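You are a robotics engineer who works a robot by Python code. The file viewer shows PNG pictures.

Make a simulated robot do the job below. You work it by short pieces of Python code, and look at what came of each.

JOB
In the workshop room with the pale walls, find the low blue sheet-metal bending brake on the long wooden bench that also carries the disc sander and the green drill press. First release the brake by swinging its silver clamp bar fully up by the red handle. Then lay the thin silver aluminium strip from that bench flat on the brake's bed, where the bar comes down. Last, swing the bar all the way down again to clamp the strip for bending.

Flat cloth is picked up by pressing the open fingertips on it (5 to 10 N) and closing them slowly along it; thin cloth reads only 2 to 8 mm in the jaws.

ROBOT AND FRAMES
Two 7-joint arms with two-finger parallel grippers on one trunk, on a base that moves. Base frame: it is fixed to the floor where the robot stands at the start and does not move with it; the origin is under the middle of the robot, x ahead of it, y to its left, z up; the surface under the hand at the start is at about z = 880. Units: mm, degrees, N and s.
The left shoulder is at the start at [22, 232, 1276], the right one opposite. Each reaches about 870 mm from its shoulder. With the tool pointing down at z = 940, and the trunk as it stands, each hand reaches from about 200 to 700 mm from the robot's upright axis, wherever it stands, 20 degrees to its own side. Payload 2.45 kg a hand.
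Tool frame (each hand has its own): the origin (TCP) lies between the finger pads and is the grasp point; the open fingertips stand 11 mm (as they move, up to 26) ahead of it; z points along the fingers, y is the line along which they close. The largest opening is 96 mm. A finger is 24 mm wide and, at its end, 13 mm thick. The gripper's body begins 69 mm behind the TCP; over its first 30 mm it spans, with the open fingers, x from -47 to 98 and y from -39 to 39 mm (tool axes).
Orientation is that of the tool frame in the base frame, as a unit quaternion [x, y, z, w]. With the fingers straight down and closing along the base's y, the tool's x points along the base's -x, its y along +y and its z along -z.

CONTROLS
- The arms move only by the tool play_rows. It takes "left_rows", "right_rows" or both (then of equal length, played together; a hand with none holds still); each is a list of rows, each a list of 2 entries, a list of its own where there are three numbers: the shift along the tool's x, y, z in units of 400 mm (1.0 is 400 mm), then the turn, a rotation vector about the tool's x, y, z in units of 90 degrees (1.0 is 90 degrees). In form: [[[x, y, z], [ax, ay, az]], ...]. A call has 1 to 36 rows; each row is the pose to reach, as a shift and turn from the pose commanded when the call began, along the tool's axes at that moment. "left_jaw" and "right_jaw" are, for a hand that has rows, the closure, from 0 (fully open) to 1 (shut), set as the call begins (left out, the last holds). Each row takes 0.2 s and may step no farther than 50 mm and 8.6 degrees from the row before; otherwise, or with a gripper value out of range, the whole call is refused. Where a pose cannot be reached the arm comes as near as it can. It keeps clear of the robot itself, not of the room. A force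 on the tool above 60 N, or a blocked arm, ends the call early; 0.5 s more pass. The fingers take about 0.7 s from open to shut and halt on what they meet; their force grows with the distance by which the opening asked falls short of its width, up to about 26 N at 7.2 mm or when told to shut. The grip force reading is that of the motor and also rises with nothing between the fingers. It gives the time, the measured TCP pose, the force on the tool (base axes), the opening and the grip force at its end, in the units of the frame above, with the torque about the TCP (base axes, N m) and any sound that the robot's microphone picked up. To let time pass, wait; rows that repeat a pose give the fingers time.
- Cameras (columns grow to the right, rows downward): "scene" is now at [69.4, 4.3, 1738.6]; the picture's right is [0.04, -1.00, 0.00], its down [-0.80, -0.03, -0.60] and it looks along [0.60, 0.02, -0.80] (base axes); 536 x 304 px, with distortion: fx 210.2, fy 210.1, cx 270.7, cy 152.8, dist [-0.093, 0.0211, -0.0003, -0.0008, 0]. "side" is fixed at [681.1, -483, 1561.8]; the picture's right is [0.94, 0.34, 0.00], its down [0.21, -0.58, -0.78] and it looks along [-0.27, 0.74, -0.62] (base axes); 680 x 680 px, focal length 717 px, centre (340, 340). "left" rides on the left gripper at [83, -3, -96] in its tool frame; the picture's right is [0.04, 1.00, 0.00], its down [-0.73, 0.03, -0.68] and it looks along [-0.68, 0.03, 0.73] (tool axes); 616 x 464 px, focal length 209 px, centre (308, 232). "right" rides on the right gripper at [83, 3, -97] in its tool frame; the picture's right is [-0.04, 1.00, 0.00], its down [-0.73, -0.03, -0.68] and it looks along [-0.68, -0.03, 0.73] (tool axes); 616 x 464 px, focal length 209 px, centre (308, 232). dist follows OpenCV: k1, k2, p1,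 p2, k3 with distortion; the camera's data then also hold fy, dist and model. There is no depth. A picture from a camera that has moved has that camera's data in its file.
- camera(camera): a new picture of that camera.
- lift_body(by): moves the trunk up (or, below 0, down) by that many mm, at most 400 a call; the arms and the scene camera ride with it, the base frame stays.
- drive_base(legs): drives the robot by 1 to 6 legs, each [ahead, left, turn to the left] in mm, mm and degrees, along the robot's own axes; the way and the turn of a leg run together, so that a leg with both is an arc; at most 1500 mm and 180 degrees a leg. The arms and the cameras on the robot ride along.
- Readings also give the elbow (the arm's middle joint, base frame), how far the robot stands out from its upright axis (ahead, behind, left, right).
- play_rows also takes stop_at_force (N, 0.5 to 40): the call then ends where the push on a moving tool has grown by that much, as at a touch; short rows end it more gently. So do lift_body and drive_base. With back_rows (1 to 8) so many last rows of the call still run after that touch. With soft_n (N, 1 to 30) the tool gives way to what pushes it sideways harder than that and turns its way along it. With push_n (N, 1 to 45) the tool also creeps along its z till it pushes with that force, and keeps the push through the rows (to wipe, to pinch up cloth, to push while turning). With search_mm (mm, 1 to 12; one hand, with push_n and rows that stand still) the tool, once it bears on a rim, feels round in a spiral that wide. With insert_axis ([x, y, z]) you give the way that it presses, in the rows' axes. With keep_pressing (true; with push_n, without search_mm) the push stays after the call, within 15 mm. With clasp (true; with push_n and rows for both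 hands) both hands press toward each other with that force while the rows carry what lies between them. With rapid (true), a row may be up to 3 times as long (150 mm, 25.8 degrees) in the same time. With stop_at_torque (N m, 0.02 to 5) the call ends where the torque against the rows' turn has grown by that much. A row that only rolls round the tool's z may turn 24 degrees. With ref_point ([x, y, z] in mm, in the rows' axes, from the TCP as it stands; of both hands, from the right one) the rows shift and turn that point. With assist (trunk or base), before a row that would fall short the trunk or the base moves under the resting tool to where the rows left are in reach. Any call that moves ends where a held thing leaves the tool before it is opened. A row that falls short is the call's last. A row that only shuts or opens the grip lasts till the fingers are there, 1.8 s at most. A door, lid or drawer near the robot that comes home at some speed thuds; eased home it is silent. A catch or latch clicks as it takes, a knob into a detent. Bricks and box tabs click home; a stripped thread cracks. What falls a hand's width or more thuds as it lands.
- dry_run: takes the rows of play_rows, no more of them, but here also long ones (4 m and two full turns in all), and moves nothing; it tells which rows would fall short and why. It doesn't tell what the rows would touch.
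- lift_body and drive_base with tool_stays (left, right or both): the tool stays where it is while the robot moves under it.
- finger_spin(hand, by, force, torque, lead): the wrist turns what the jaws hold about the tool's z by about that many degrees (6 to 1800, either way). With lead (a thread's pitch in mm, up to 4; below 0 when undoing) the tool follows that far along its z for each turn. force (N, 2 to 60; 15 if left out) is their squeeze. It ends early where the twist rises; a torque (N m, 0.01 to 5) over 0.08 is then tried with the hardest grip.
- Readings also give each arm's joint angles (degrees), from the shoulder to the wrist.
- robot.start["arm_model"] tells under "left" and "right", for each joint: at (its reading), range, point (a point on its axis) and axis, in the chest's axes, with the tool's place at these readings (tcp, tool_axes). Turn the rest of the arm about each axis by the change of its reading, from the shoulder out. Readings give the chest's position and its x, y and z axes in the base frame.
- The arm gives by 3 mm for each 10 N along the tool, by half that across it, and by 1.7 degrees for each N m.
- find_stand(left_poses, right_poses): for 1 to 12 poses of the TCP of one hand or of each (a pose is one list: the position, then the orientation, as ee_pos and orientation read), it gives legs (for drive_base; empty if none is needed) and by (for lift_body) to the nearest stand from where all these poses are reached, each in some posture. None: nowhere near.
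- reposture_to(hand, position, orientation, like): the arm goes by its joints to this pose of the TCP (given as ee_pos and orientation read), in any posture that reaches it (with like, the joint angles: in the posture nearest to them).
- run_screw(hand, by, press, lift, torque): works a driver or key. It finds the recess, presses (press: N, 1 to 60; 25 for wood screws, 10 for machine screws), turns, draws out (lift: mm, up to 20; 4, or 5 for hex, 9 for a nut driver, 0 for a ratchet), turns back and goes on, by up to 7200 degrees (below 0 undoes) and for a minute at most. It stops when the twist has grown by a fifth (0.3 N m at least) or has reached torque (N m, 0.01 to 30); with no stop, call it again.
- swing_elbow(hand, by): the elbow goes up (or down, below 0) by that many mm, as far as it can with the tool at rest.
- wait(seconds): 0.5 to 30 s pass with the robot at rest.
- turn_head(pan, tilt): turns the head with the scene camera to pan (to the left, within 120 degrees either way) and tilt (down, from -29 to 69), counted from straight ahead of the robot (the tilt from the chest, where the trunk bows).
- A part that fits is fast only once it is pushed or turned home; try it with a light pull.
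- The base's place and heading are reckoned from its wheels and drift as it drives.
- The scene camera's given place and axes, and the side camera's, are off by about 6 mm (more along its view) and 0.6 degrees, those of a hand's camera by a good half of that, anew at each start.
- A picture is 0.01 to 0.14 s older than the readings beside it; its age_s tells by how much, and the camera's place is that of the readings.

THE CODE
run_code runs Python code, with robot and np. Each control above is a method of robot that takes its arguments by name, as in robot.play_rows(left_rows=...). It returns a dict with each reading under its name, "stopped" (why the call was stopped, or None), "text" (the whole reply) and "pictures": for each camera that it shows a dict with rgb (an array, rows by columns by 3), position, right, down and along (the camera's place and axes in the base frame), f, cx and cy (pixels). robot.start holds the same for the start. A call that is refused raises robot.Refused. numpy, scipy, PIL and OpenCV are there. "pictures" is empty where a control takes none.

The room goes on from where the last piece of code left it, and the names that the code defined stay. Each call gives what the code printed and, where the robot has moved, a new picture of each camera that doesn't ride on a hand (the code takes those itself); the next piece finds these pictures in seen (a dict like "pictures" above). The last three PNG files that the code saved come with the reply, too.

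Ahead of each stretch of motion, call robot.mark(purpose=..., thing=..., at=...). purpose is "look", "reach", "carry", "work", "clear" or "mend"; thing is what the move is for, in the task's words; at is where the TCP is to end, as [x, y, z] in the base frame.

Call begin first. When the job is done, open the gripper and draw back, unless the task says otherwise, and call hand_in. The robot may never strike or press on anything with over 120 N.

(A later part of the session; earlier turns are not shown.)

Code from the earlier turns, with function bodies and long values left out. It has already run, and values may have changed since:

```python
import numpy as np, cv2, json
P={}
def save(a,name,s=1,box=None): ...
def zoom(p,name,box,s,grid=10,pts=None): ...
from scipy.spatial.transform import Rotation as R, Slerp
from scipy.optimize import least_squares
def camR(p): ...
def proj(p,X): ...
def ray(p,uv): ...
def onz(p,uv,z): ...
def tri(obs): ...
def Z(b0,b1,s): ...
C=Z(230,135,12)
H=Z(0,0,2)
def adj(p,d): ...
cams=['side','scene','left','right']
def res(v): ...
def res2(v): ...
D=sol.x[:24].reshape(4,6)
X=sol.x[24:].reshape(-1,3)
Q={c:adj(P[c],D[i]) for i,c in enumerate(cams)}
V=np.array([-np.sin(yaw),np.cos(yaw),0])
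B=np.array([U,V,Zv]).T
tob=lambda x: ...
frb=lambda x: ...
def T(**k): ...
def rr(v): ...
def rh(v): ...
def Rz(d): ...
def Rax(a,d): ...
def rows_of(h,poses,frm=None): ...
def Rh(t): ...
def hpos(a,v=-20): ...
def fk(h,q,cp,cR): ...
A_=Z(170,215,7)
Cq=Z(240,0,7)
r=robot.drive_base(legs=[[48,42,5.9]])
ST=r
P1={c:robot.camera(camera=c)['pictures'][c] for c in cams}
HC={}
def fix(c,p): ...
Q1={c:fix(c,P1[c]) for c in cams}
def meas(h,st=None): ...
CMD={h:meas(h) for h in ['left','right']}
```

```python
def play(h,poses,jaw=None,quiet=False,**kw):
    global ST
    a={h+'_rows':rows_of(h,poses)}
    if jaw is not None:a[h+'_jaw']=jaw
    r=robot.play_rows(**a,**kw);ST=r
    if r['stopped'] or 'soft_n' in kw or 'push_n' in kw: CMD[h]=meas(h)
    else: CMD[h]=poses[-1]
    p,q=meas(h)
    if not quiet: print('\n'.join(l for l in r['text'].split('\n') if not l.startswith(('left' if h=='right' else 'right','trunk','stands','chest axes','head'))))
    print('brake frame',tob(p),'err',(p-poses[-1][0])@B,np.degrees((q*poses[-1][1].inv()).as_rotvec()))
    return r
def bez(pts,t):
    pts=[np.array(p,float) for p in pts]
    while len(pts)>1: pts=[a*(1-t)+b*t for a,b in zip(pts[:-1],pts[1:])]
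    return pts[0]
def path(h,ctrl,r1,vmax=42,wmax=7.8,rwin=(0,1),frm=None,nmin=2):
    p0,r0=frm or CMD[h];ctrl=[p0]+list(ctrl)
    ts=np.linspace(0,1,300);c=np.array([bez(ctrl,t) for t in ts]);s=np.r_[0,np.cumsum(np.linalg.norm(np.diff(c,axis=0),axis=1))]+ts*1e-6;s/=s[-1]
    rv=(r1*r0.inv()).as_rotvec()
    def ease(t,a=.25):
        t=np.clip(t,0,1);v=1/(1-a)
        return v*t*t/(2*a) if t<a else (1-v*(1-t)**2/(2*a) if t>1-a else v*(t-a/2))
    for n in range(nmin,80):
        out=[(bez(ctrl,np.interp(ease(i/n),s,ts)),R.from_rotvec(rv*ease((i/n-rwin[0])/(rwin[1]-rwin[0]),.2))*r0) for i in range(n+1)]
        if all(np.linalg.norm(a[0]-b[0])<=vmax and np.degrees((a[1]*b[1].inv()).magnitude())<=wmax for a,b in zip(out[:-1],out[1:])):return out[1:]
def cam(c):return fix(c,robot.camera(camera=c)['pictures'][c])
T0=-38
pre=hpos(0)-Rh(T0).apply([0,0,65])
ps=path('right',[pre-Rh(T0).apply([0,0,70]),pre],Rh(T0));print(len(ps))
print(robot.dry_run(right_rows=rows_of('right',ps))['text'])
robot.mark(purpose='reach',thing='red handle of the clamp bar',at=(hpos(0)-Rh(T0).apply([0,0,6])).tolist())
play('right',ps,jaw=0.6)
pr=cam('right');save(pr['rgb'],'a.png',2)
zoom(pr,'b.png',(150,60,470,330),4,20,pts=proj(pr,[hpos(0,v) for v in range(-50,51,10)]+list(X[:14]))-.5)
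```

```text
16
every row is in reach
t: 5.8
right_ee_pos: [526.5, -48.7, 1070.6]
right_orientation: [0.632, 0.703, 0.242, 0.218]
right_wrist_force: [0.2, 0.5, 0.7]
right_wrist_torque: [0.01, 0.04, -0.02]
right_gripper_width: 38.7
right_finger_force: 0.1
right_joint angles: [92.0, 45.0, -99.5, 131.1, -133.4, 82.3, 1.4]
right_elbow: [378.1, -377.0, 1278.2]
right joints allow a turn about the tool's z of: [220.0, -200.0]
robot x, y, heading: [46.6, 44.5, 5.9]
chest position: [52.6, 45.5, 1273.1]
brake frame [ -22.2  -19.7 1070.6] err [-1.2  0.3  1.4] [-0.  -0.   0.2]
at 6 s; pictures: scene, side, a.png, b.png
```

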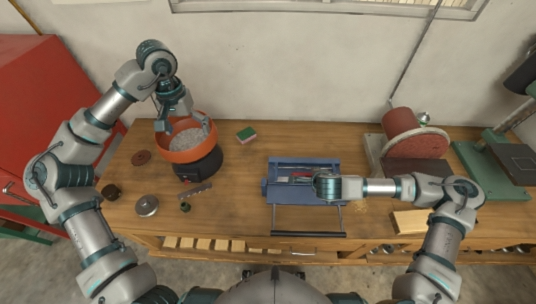

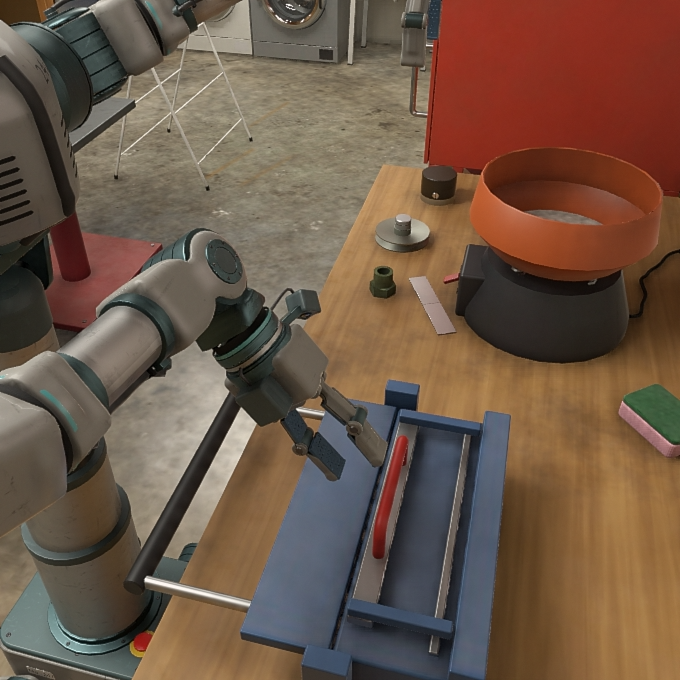

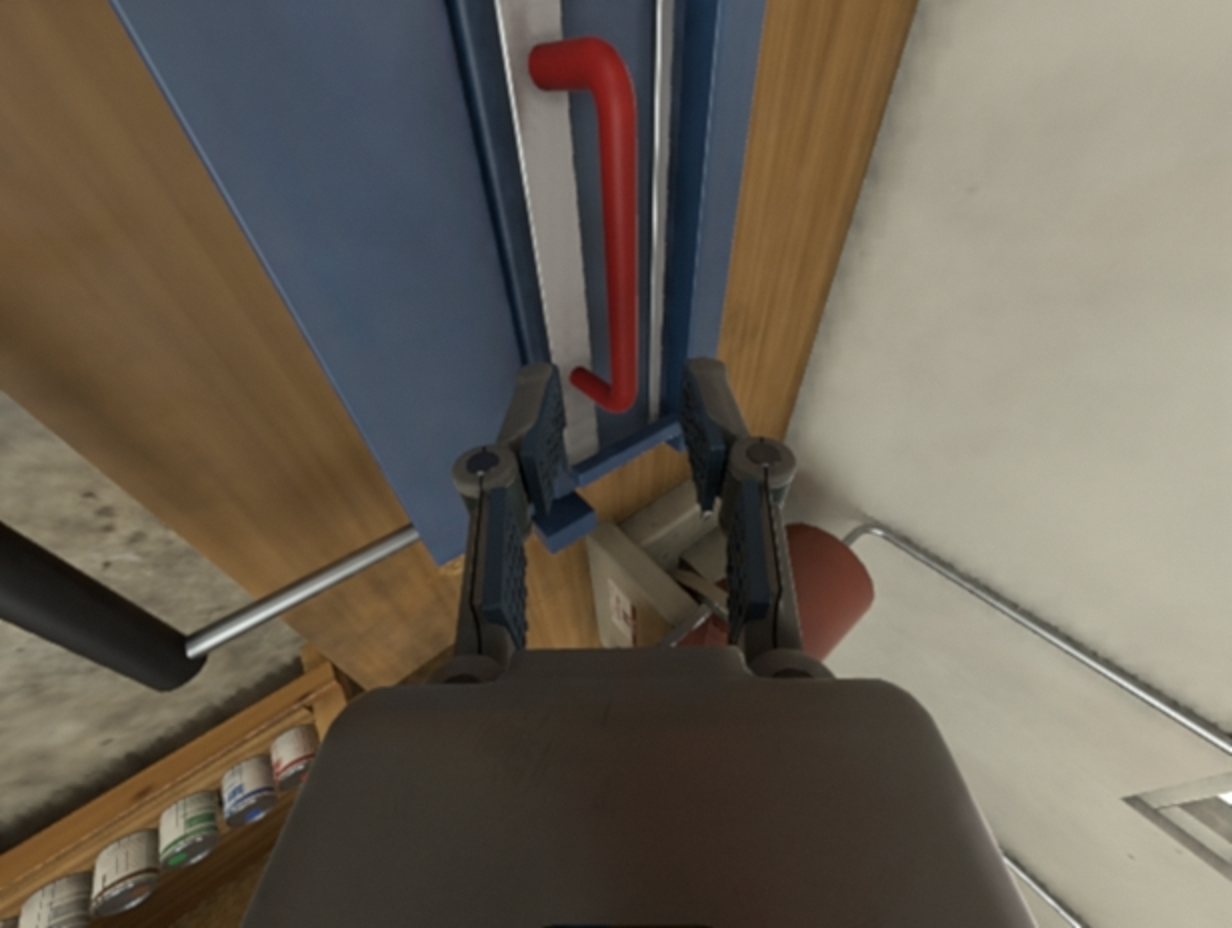

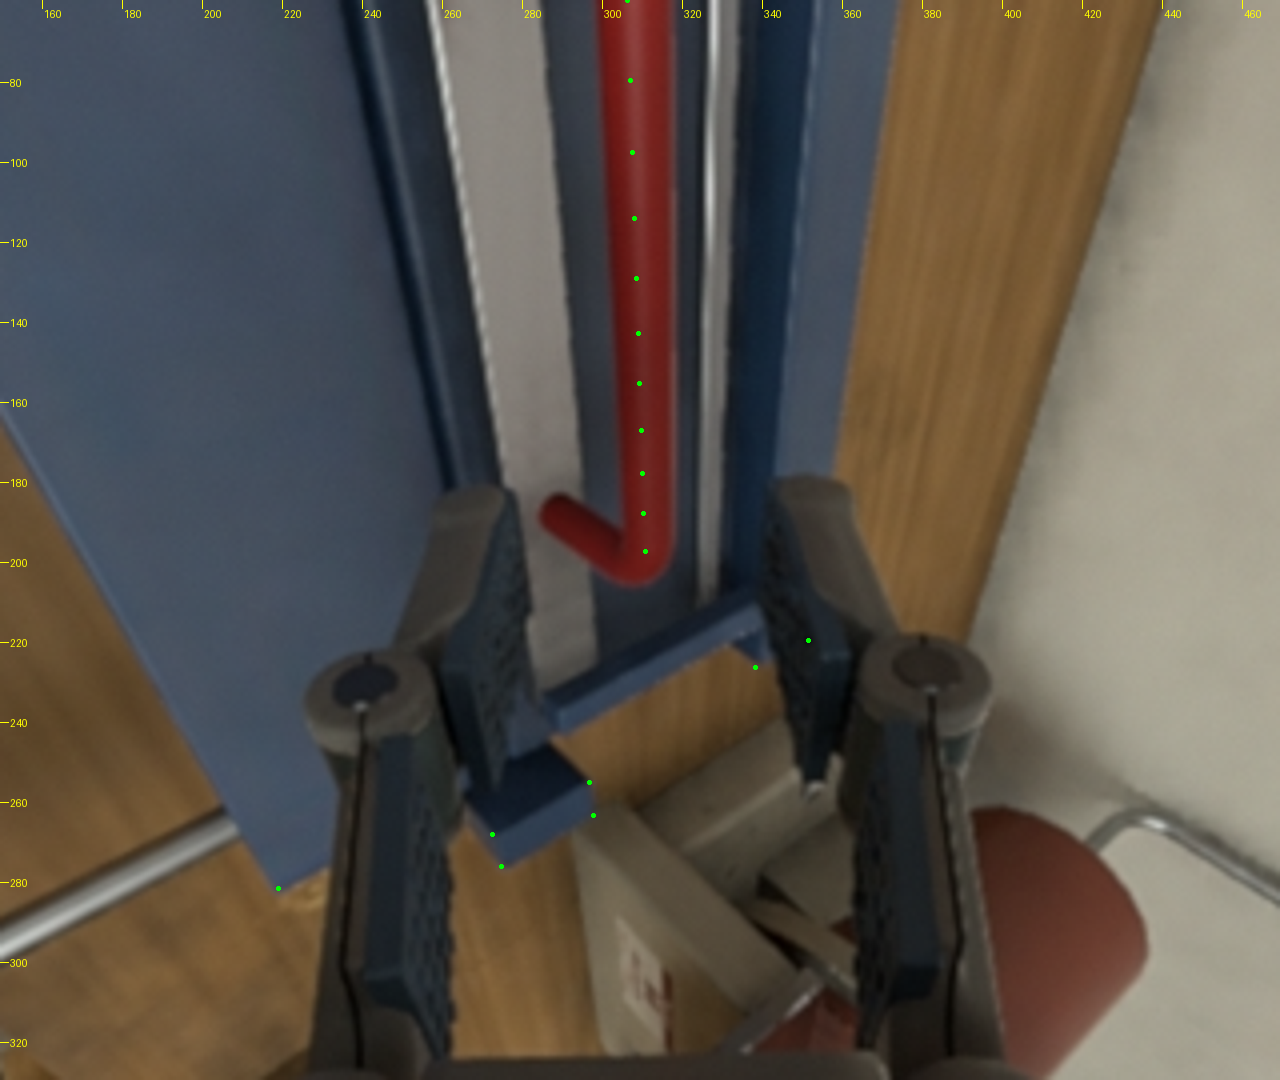

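```python
h0=np.array([19.5,1018.5]);GZ=5
g=hpos(0)-Rh(T0).apply([0,0,GZ])
play('right',path('right',[g],Rh(T0),vmax=22),quiet=True)
play('right',[(g,Rh(T0))]*2,jaw=1.0)
pr=cam('right');save(pr['rgb'],'a.png',2)
```

```text
brake frame [  14.9  -19.9 1023.6] err [-1.5  0.1  1.2] [-0.2  0.1  0. ]
t: 8.3
right_ee_pos: [563.4, -45.6, 1022.4]
right_orientation: [0.634, 0.702, 0.239, 0.219]
right_wrist_force: [1.1, 0.3, 0.7]
right_mean force: [0.24, 0.0, 0.34]
right_wrist_torque: [0.06, 0.0, -0.12]
right_gripper_width: 11.7
right_finger_force: 26.1
right_joint angles: [86.8, 42.7, -101.6, 121.9, -138.7, 76.1, -0.9]
right_elbow: [383.5, -367.8, 1248.2]
right joints allow a turn about the tool's z of: [210.0, -200.0]
robot x, y, heading: [46.7, 44.5, 5.9]
chest position: [52.9, 45.6, 1273.1]
brake frame [  14.9  -20.5 1022.4] err [-1.6 -0.5 -0. ] [-0.3  0.1 -0.2]
at 8 s; pictures: scene, side, a.png
```

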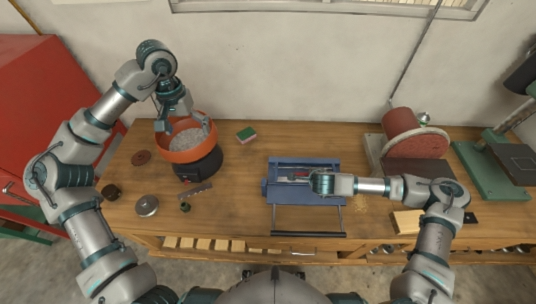

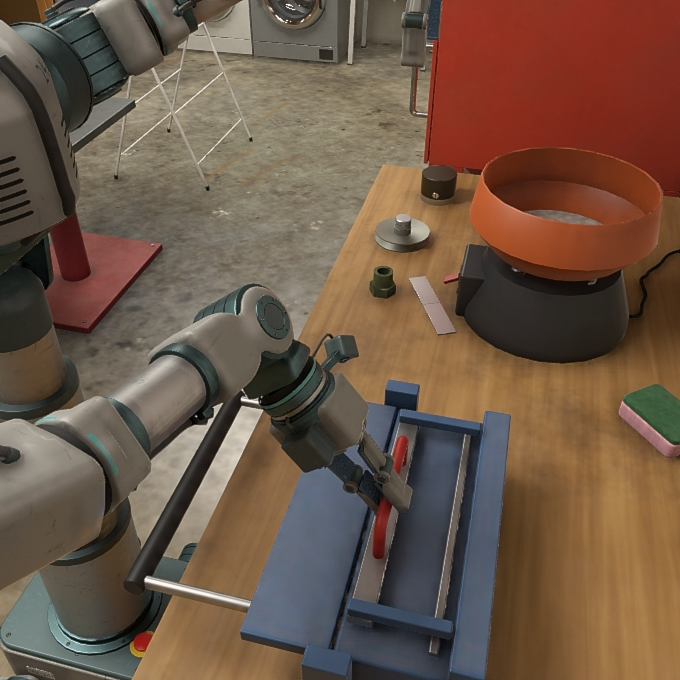

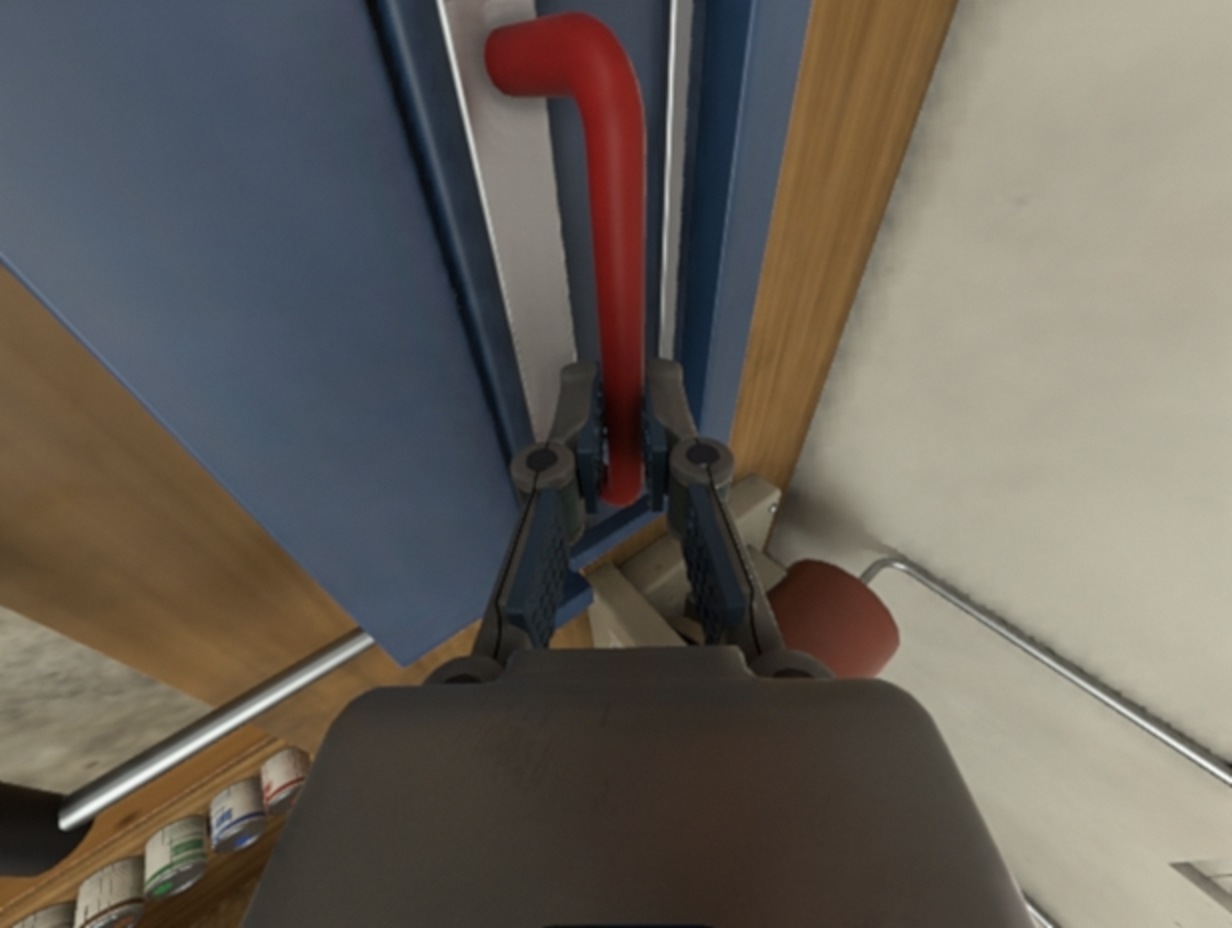

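```python
hinge=np.array([96.,980.]);T1=4
def swing(a,t=None):
    t=min(T0+a,T1) if t is None else t
    return hpos(a)-Rh(t).apply([0,0,GZ]),Rh(t)
robot.mark(purpose='work',thing='clamp bar, swung up by the red handle',at=swing(42)[0].tolist())
play('right',[swing(a) for a in np.arange(3,42.1,3)],stop_at_force=25)
pr=cam('right');save(pr['rgb'],'a.png',2)
def clamp_pts(a,hg):
    out=[];a=np.radians(a)
    for v in [-129.5,-119.5,119.5,129.5]:
        for u,z in [(6,986),(6,974),(97,986),(97,974)]+([(6,962),(30,962)] if abs(v)>125 else []):
            d=np.array([u,z])-hg
            out.append(frb([hg[0]+d[0]*np.cos(a)+d[1]*np.sin(a),v,hg[1]-d[0]*np.sin(a)+d[1]*np.cos(a)]))
    return np.array(out)
ps_=cam('side');zoom(ps_,'b.png',(300,340,540,680),4,20,pts=proj(ps_,clamp_pts(42,hinge))-.5)
pl=cam('left');zoom(pl,'c.png',(0,80,230,210),7,10,pts=proj(pl,clamp_pts(42,hinge))-.5)
```

```text
t: 9.7
right_ee_pos: [564.9, -43.9, 1024.2]
right_orientation: [0.651, 0.717, 0.184, 0.168]
right_wrist_force: [1.7, -0.7, 1.3]
right_wrist_torque: [-0.03, -0.05, -0.13]
right_gripper_width: 11.7
right_finger_force: 25.7
right_joint angles: [89.6, 41.5, -100.7, 117.1, -125.2, 75.0, -7.0]
right_elbow: [390.6, -357.8, 1264.7]
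right joints allow a turn about the tool's z of: [220.0, -180.0]
robot x, y, heading: [46.8, 44.5, 5.9]
chest position: [52.4, 44.6, 1274.3]
stopped in row 4 (right hand): the force on the tool changed by as much as was asked; the commanded pose now lies on the row's line, as far along as the tool got
brake frame [  16.5  -18.9 1024.2] err [-48.7   1.1 -40.6] [  3.2 -32.7  -0.4]
at 10 s; pictures: scene, side, a.png, b.png, c.png
```

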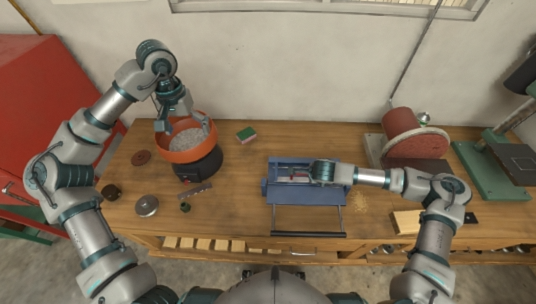

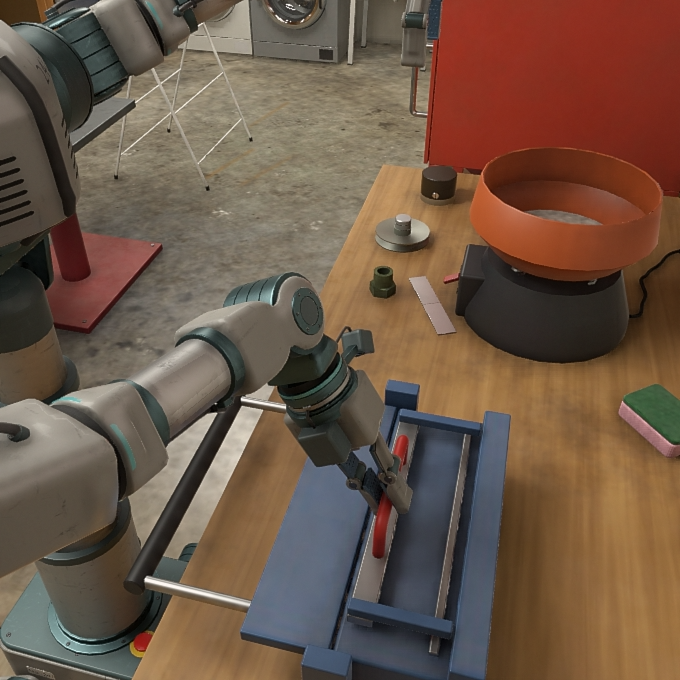

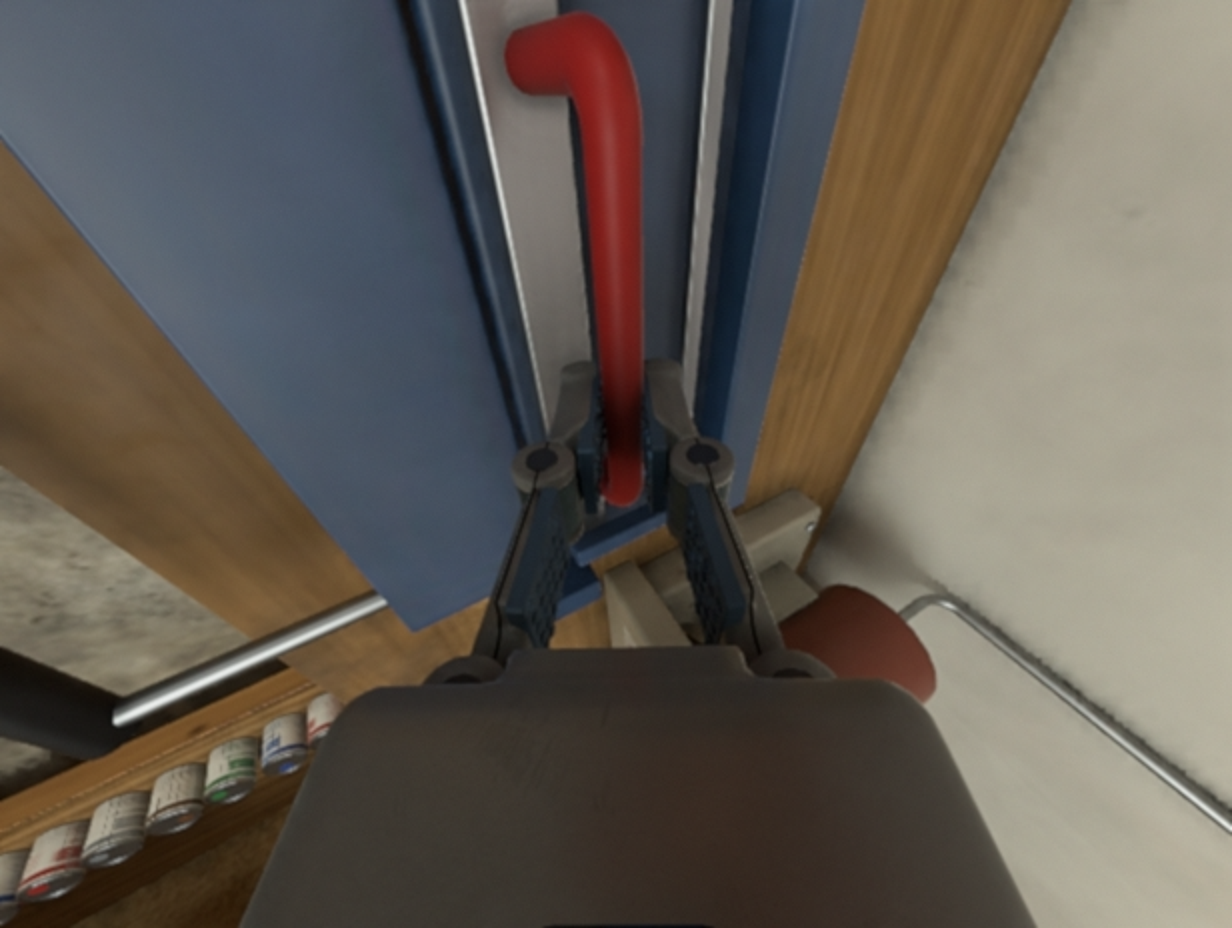

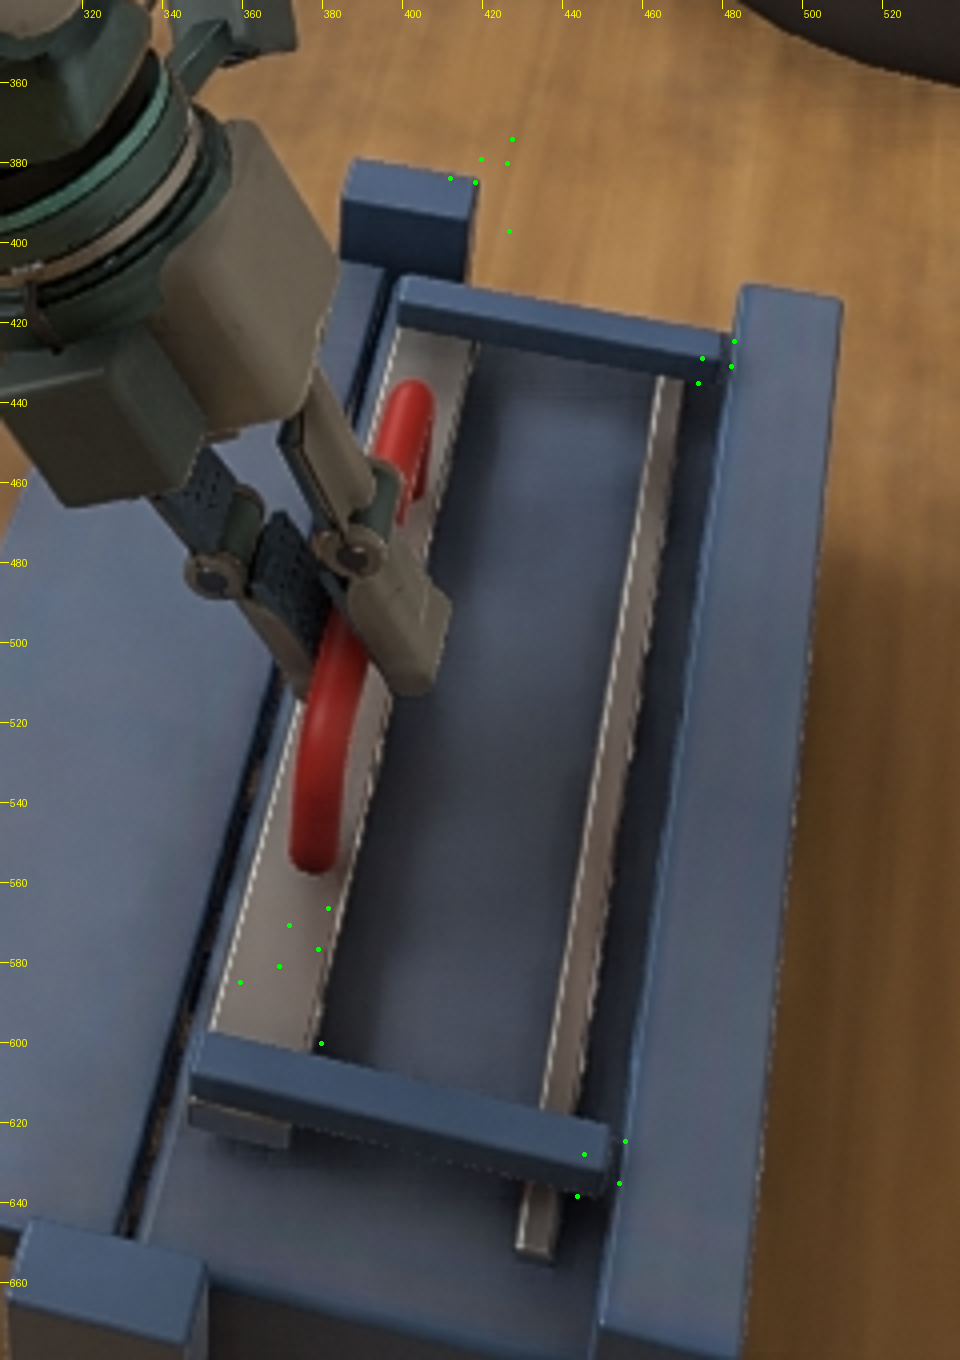

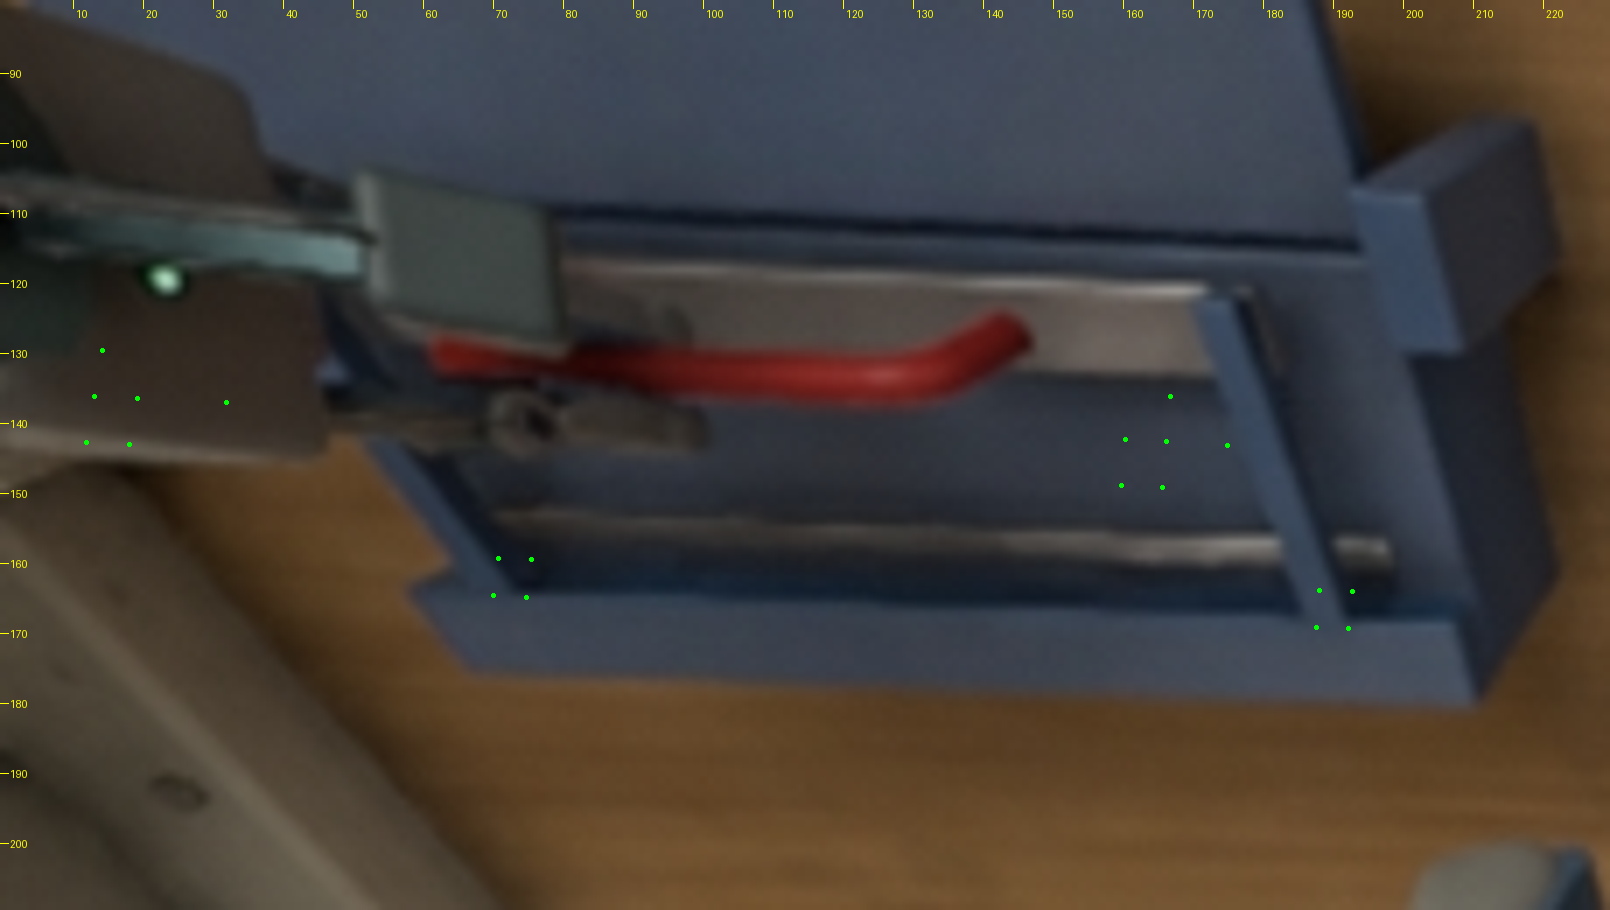

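```python
def avg(c,n=6):
    ps=[cam(c) for _ in range(n)];p=ps[0];p['rgb']=np.mean([q['rgb'].astype(float) for q in ps],0).astype(np.uint8);return p
s2=avg('side')
def shift(a,b,box):
    A=cv2.cvtColor(a,cv2.COLOR_RGB2GRAY).astype(np.float32)[box[1]:box[3],box[0]:box[2]];Bq=cv2.cvtColor(b,cv2.COLOR_RGB2GRAY).astype(np.float32)[box[1]:box[3],box[0]:box[2]]
    w=np.eye(2,3,dtype=np.float32);cc,w=cv2.findTransformECC(A,Bq,w,cv2.MOTION_TRANSLATION,(3,100,1e-6),None,3);return [round(float(x),2) for x in w[:,2]],round(cc,3)
for n,b in [('arm front R',(344,590,385,632)),('arm back R',(425,612,452,645)),('cheek R',(295,638,358,680)),('cheek L',(380,372,425,400)),('beam L',(482,403,518,430)),('handle L',(392,430,414,445))]:
    print(n,shift(P1['side']['rgb'],s2['rgb'],b))
zoom(s2,'a.png',(320,580,500,680),8)
zoom(s2,'b.png',(375,370,525,470),8)
```

```text
arm front R ([0.02, -0.64], 0.989)
arm back R ([0.15, 0.02], 0.981)
cheek R ([0.05, -0.05], 0.992)
cheek L ([0.02, -0.02], 0.999)
beam L ([-0.03, 0.02], 0.99)
handle L ([-0.15, -0.53], 0.888)
at 10 s; pictures: a.png, b.png
```

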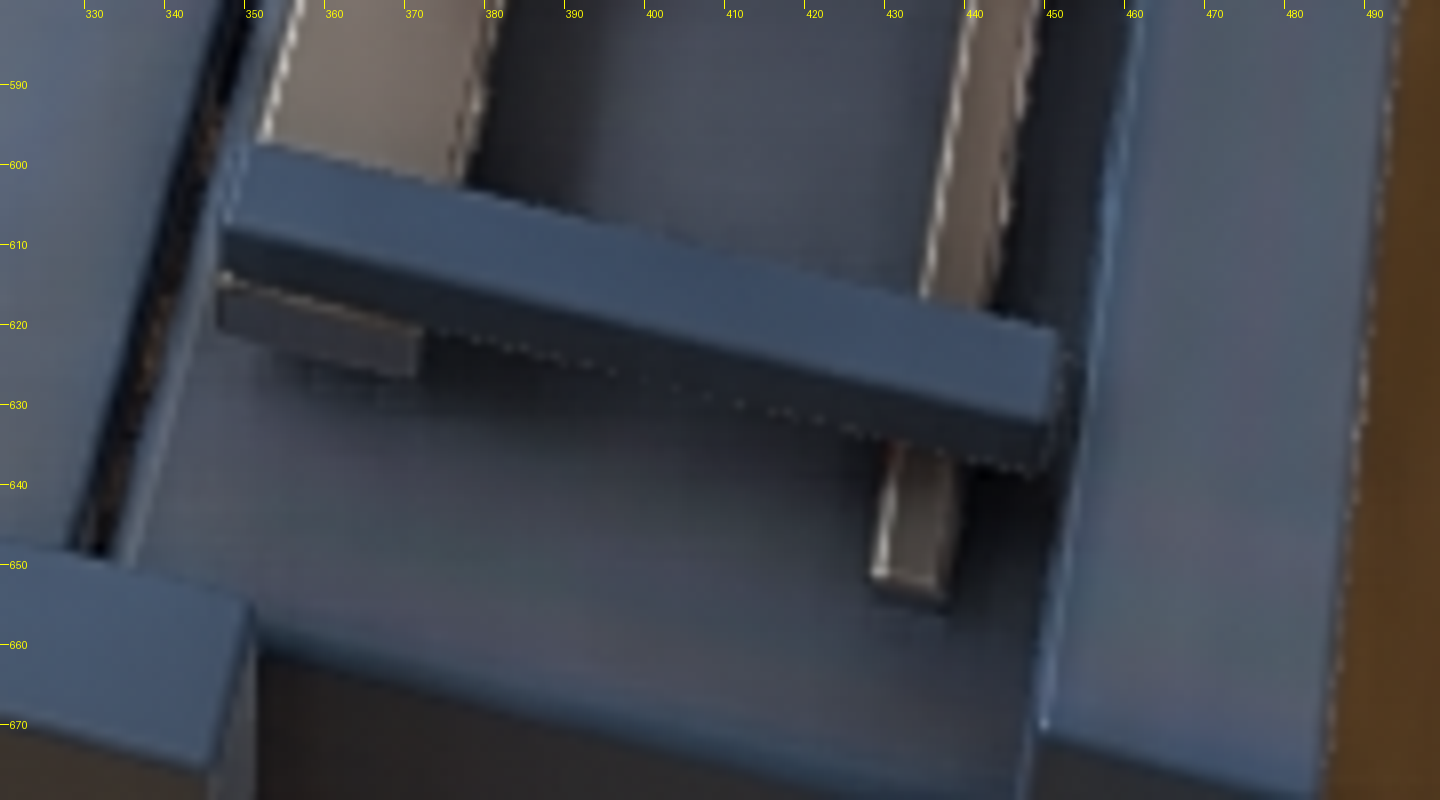

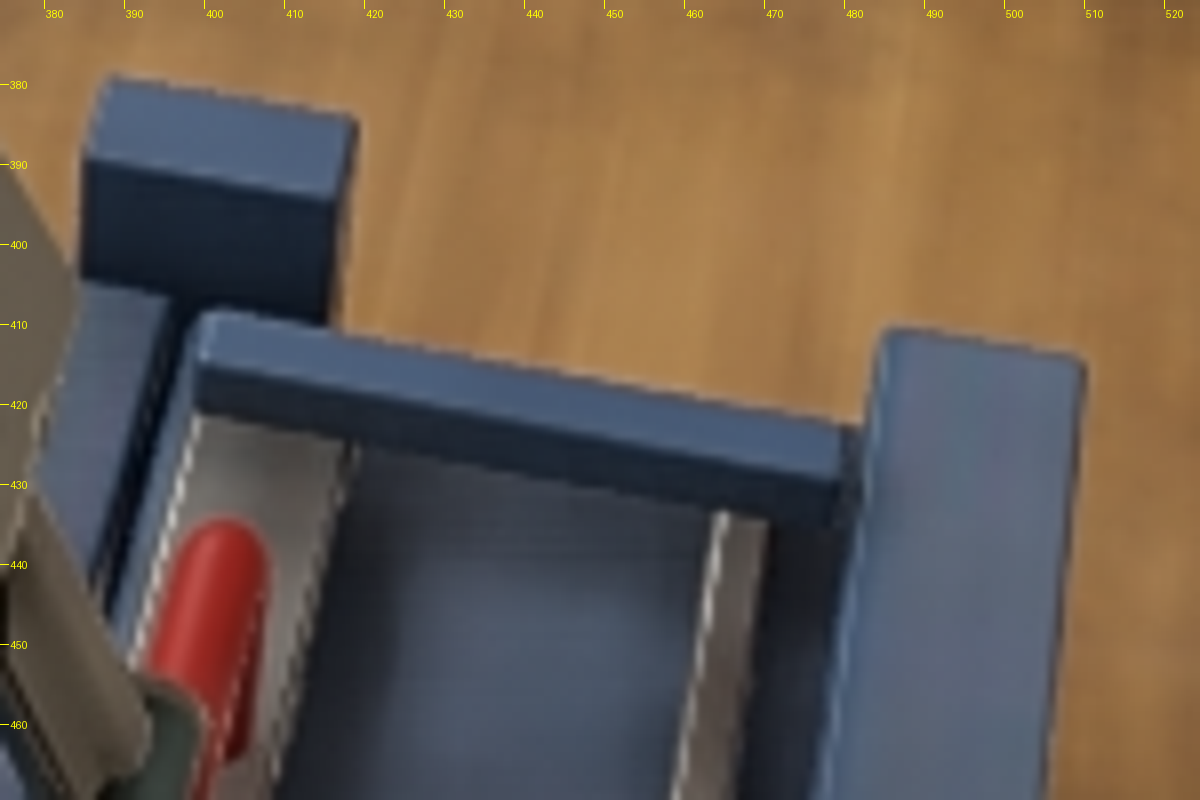

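```python
h0=np.array([18.6,1018.7]);hinge=np.array([95.5,980.])
def swing(a,t=None):
    t=min(-29+0.42*a,T1) if t is None else t
    return hpos(a,-19.5)-Rh(t).apply([0,0,GZ]),Rh(t)
robot.mark(purpose='work',thing='clamp bar, swung up by the red handle',at=swing(45)[0].tolist())
r=play('right',[swing(a) for a in np.arange(3,45.1,3)],stop_at_force=40)
print('force uvz',np.array(r['right_wrist_force'])@B)
pr=cam('right');save(pr['rgb'],'a.png',2)
def hang():
    p,q=meas('right');d=tob(p+q.apply([0,0,GZ]))[[0,2]]-hinge;d0=h0-hinge
    return np.degrees(np.arctan2(d[1],-d[0])-np.arctan2(d0[1],-d0[0])),np.linalg.norm(d),np.linalg.norm(d0)
print(hang())
ps_=avg('side');zoom(ps_,'b.png',(300,340,540,680),4,20,pts=proj(ps_,clamp_pts(hang()[0],hinge))-.5)
```

```text
t: 12.6
right_ee_pos: [579.3, -42.3, 1053.7]
right_orientation: [0.665, 0.736, 0.094, 0.085]
right_wrist_force: [-2.1, -0.5, 7.5]
right_wrist_torque: [-0.03, 0.11, -0.17]
right_gripper_width: 11.7
right_finger_force: 25.9
right_joint angles: [92.7, 38.0, -96.1, 104.3, -103.1, 79.2, -21.8]
right_elbow: [401.6, -341.6, 1282.6]
right joints allow a turn about the tool's z of: [200.0, -150.0]
robot x, y, heading: [47.0, 44.5, 5.9]
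chest position: [50.3, 44.9, 1274.0]
stopped in row 12 (right hand): the force on the tool changed by as much as was asked; the commanded pose now lies on the row's line, as far along as the tool got
brake frame [  31.   -18.8 1053.7] err [-36.6   0.7 -13. ] [ 0.4 -4.4 -0.1]
force uvz [-2.1 -0.3  7.5]
(np.float64(20.725528071645858), np.float64(93.48918211109587), np.float64(86.08890753169077))
at 13 s; pictures: scene, side, a.png, b.png
```

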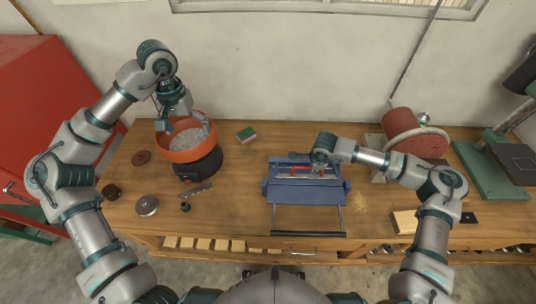

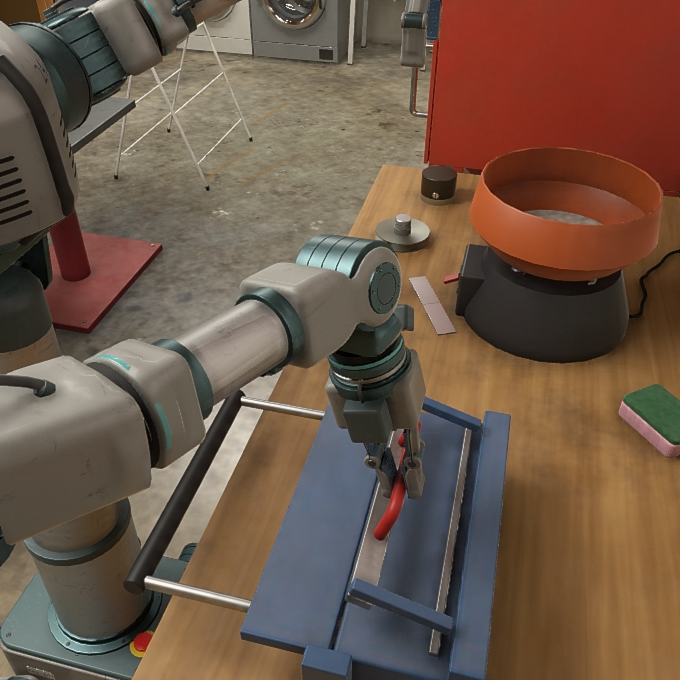

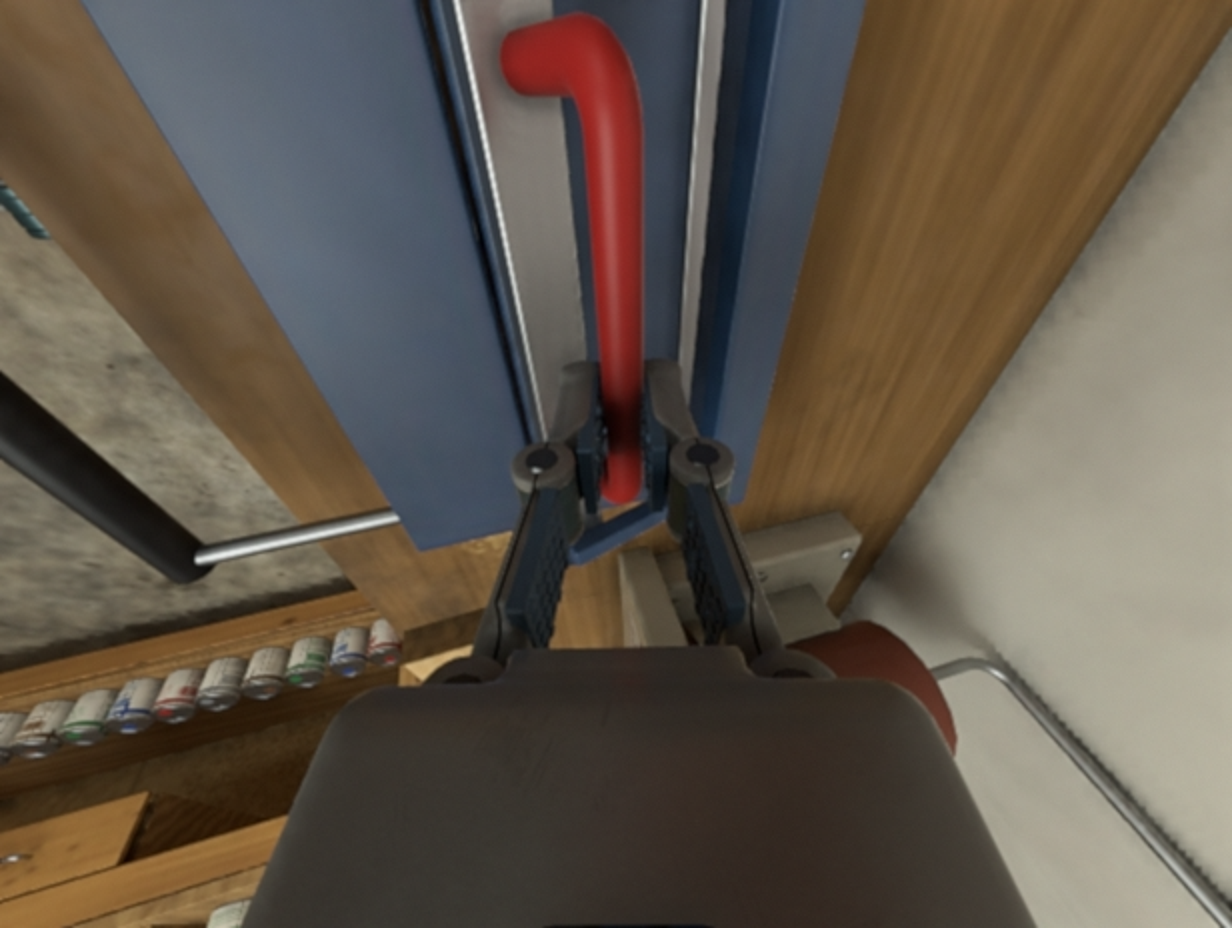

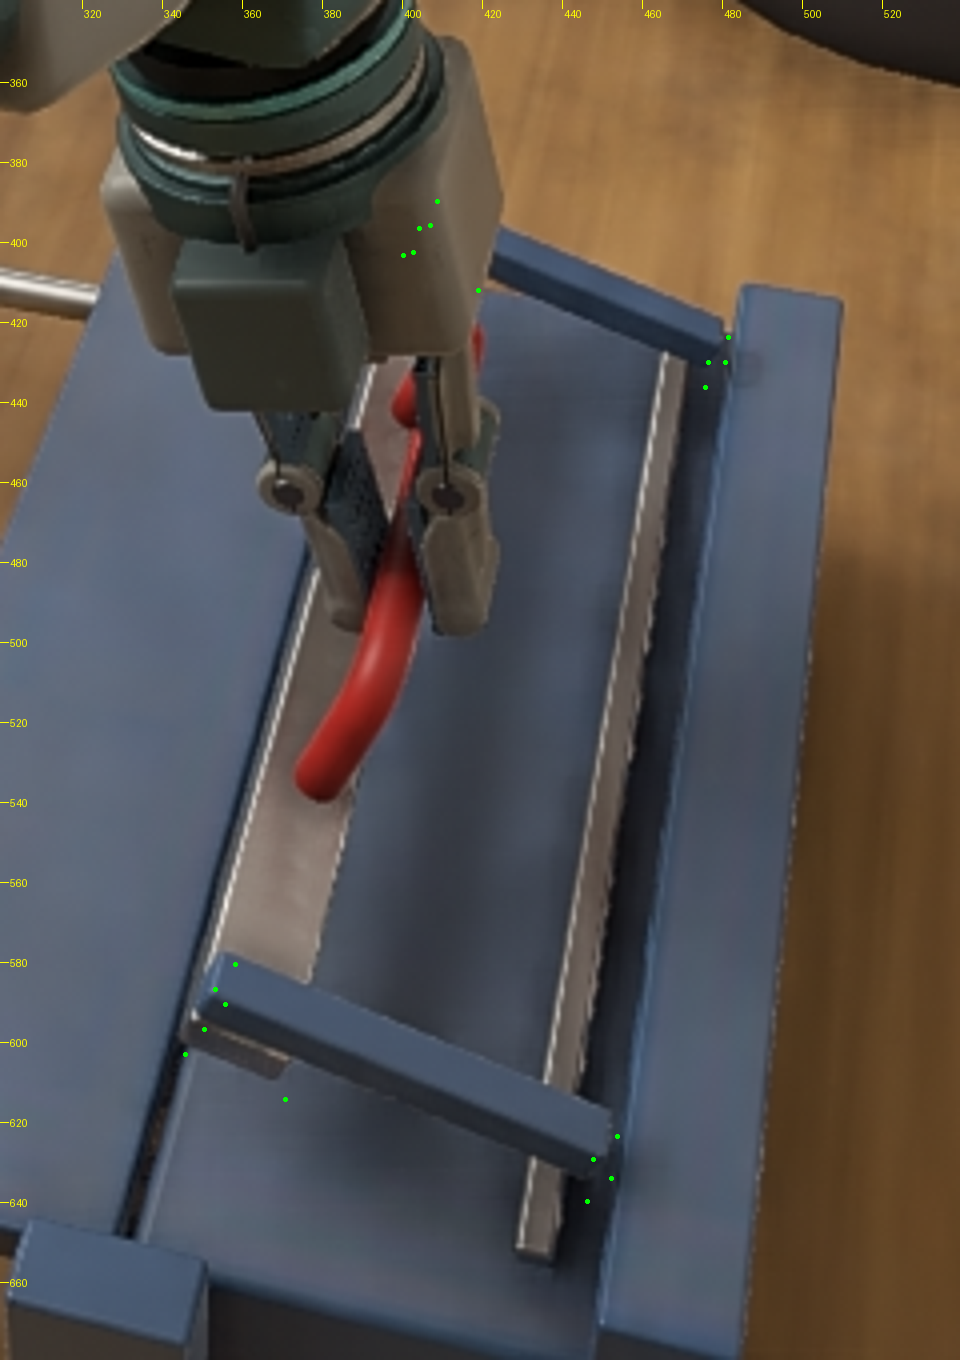

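```python
s3=ps_
zoom(s3,'a.png',(320,560,500,680),8)
pl=avg('left');zoom(pl,'c.png',(100,90,230,200),10,10)
S3=Z(320,580,8);S4=Z(300,340,4)
def onv(p,uv,v):
    d=ray(p,uv);o=p['position'];t=(v-tob(o)[1])/(d@V);return tob(o+t*d)[[0,2]]
pairs=[(S3(222,224),S4(203,990),-129.3),(S3(256,142),S4(224,952),-119.3),(S3(1047,421),S4(605,1154),-129.3),(S3(1056,330),S4(612,1112),-119.3),(S3(416,381),S4(280,1079),-130)]
a0=np.array([onv(s3,a,v) for a,b,v in pairs]);a1=np.array([onv(s3,b,v) for a,b,v in pairs]);print(a0,a1)
def rot2(p,hg,a):
    d=np.atleast_2d(p)-hg;a=np.radians(a);return hg+np.c_[d[:,0]*np.cos(a)+d[:,1]*np.sin(a),-d[:,0]*np.sin(a)+d[:,1]*np.cos(a)]
s=least_squares(lambda v:(rot2(a0,v[:2],v[2])-a1).ravel(),[110,975,18]);print(s.x,s.fun)
p,q=meas('right');print(tob(p+q.apply([0,0,GZ])),rot2([18.9,1019.8],s.x[:2],s.x[2]))
```

```text
[[  6.7 988.1]
 [  8.1 989. ]
 [ 97.  987.2]
 [ 96.6 988.2]
 [ 29.1 966.9]] [[   9.  1020.5]
 [  11.2 1020.5]
 [  96.7  993.6]
 [  96.9  993.5]
 [  26.6  994.6]]
[117.7 992.2  16.8] [ 1.2 -0.1  0.6  0.4 -0.3 -0.2 -0.6  1.  -1.  -1. ]
[  32.3  -18.8 1048.9] [[  31.1 1047.2]]
at 13 s; pictures: a.png, c.png
```

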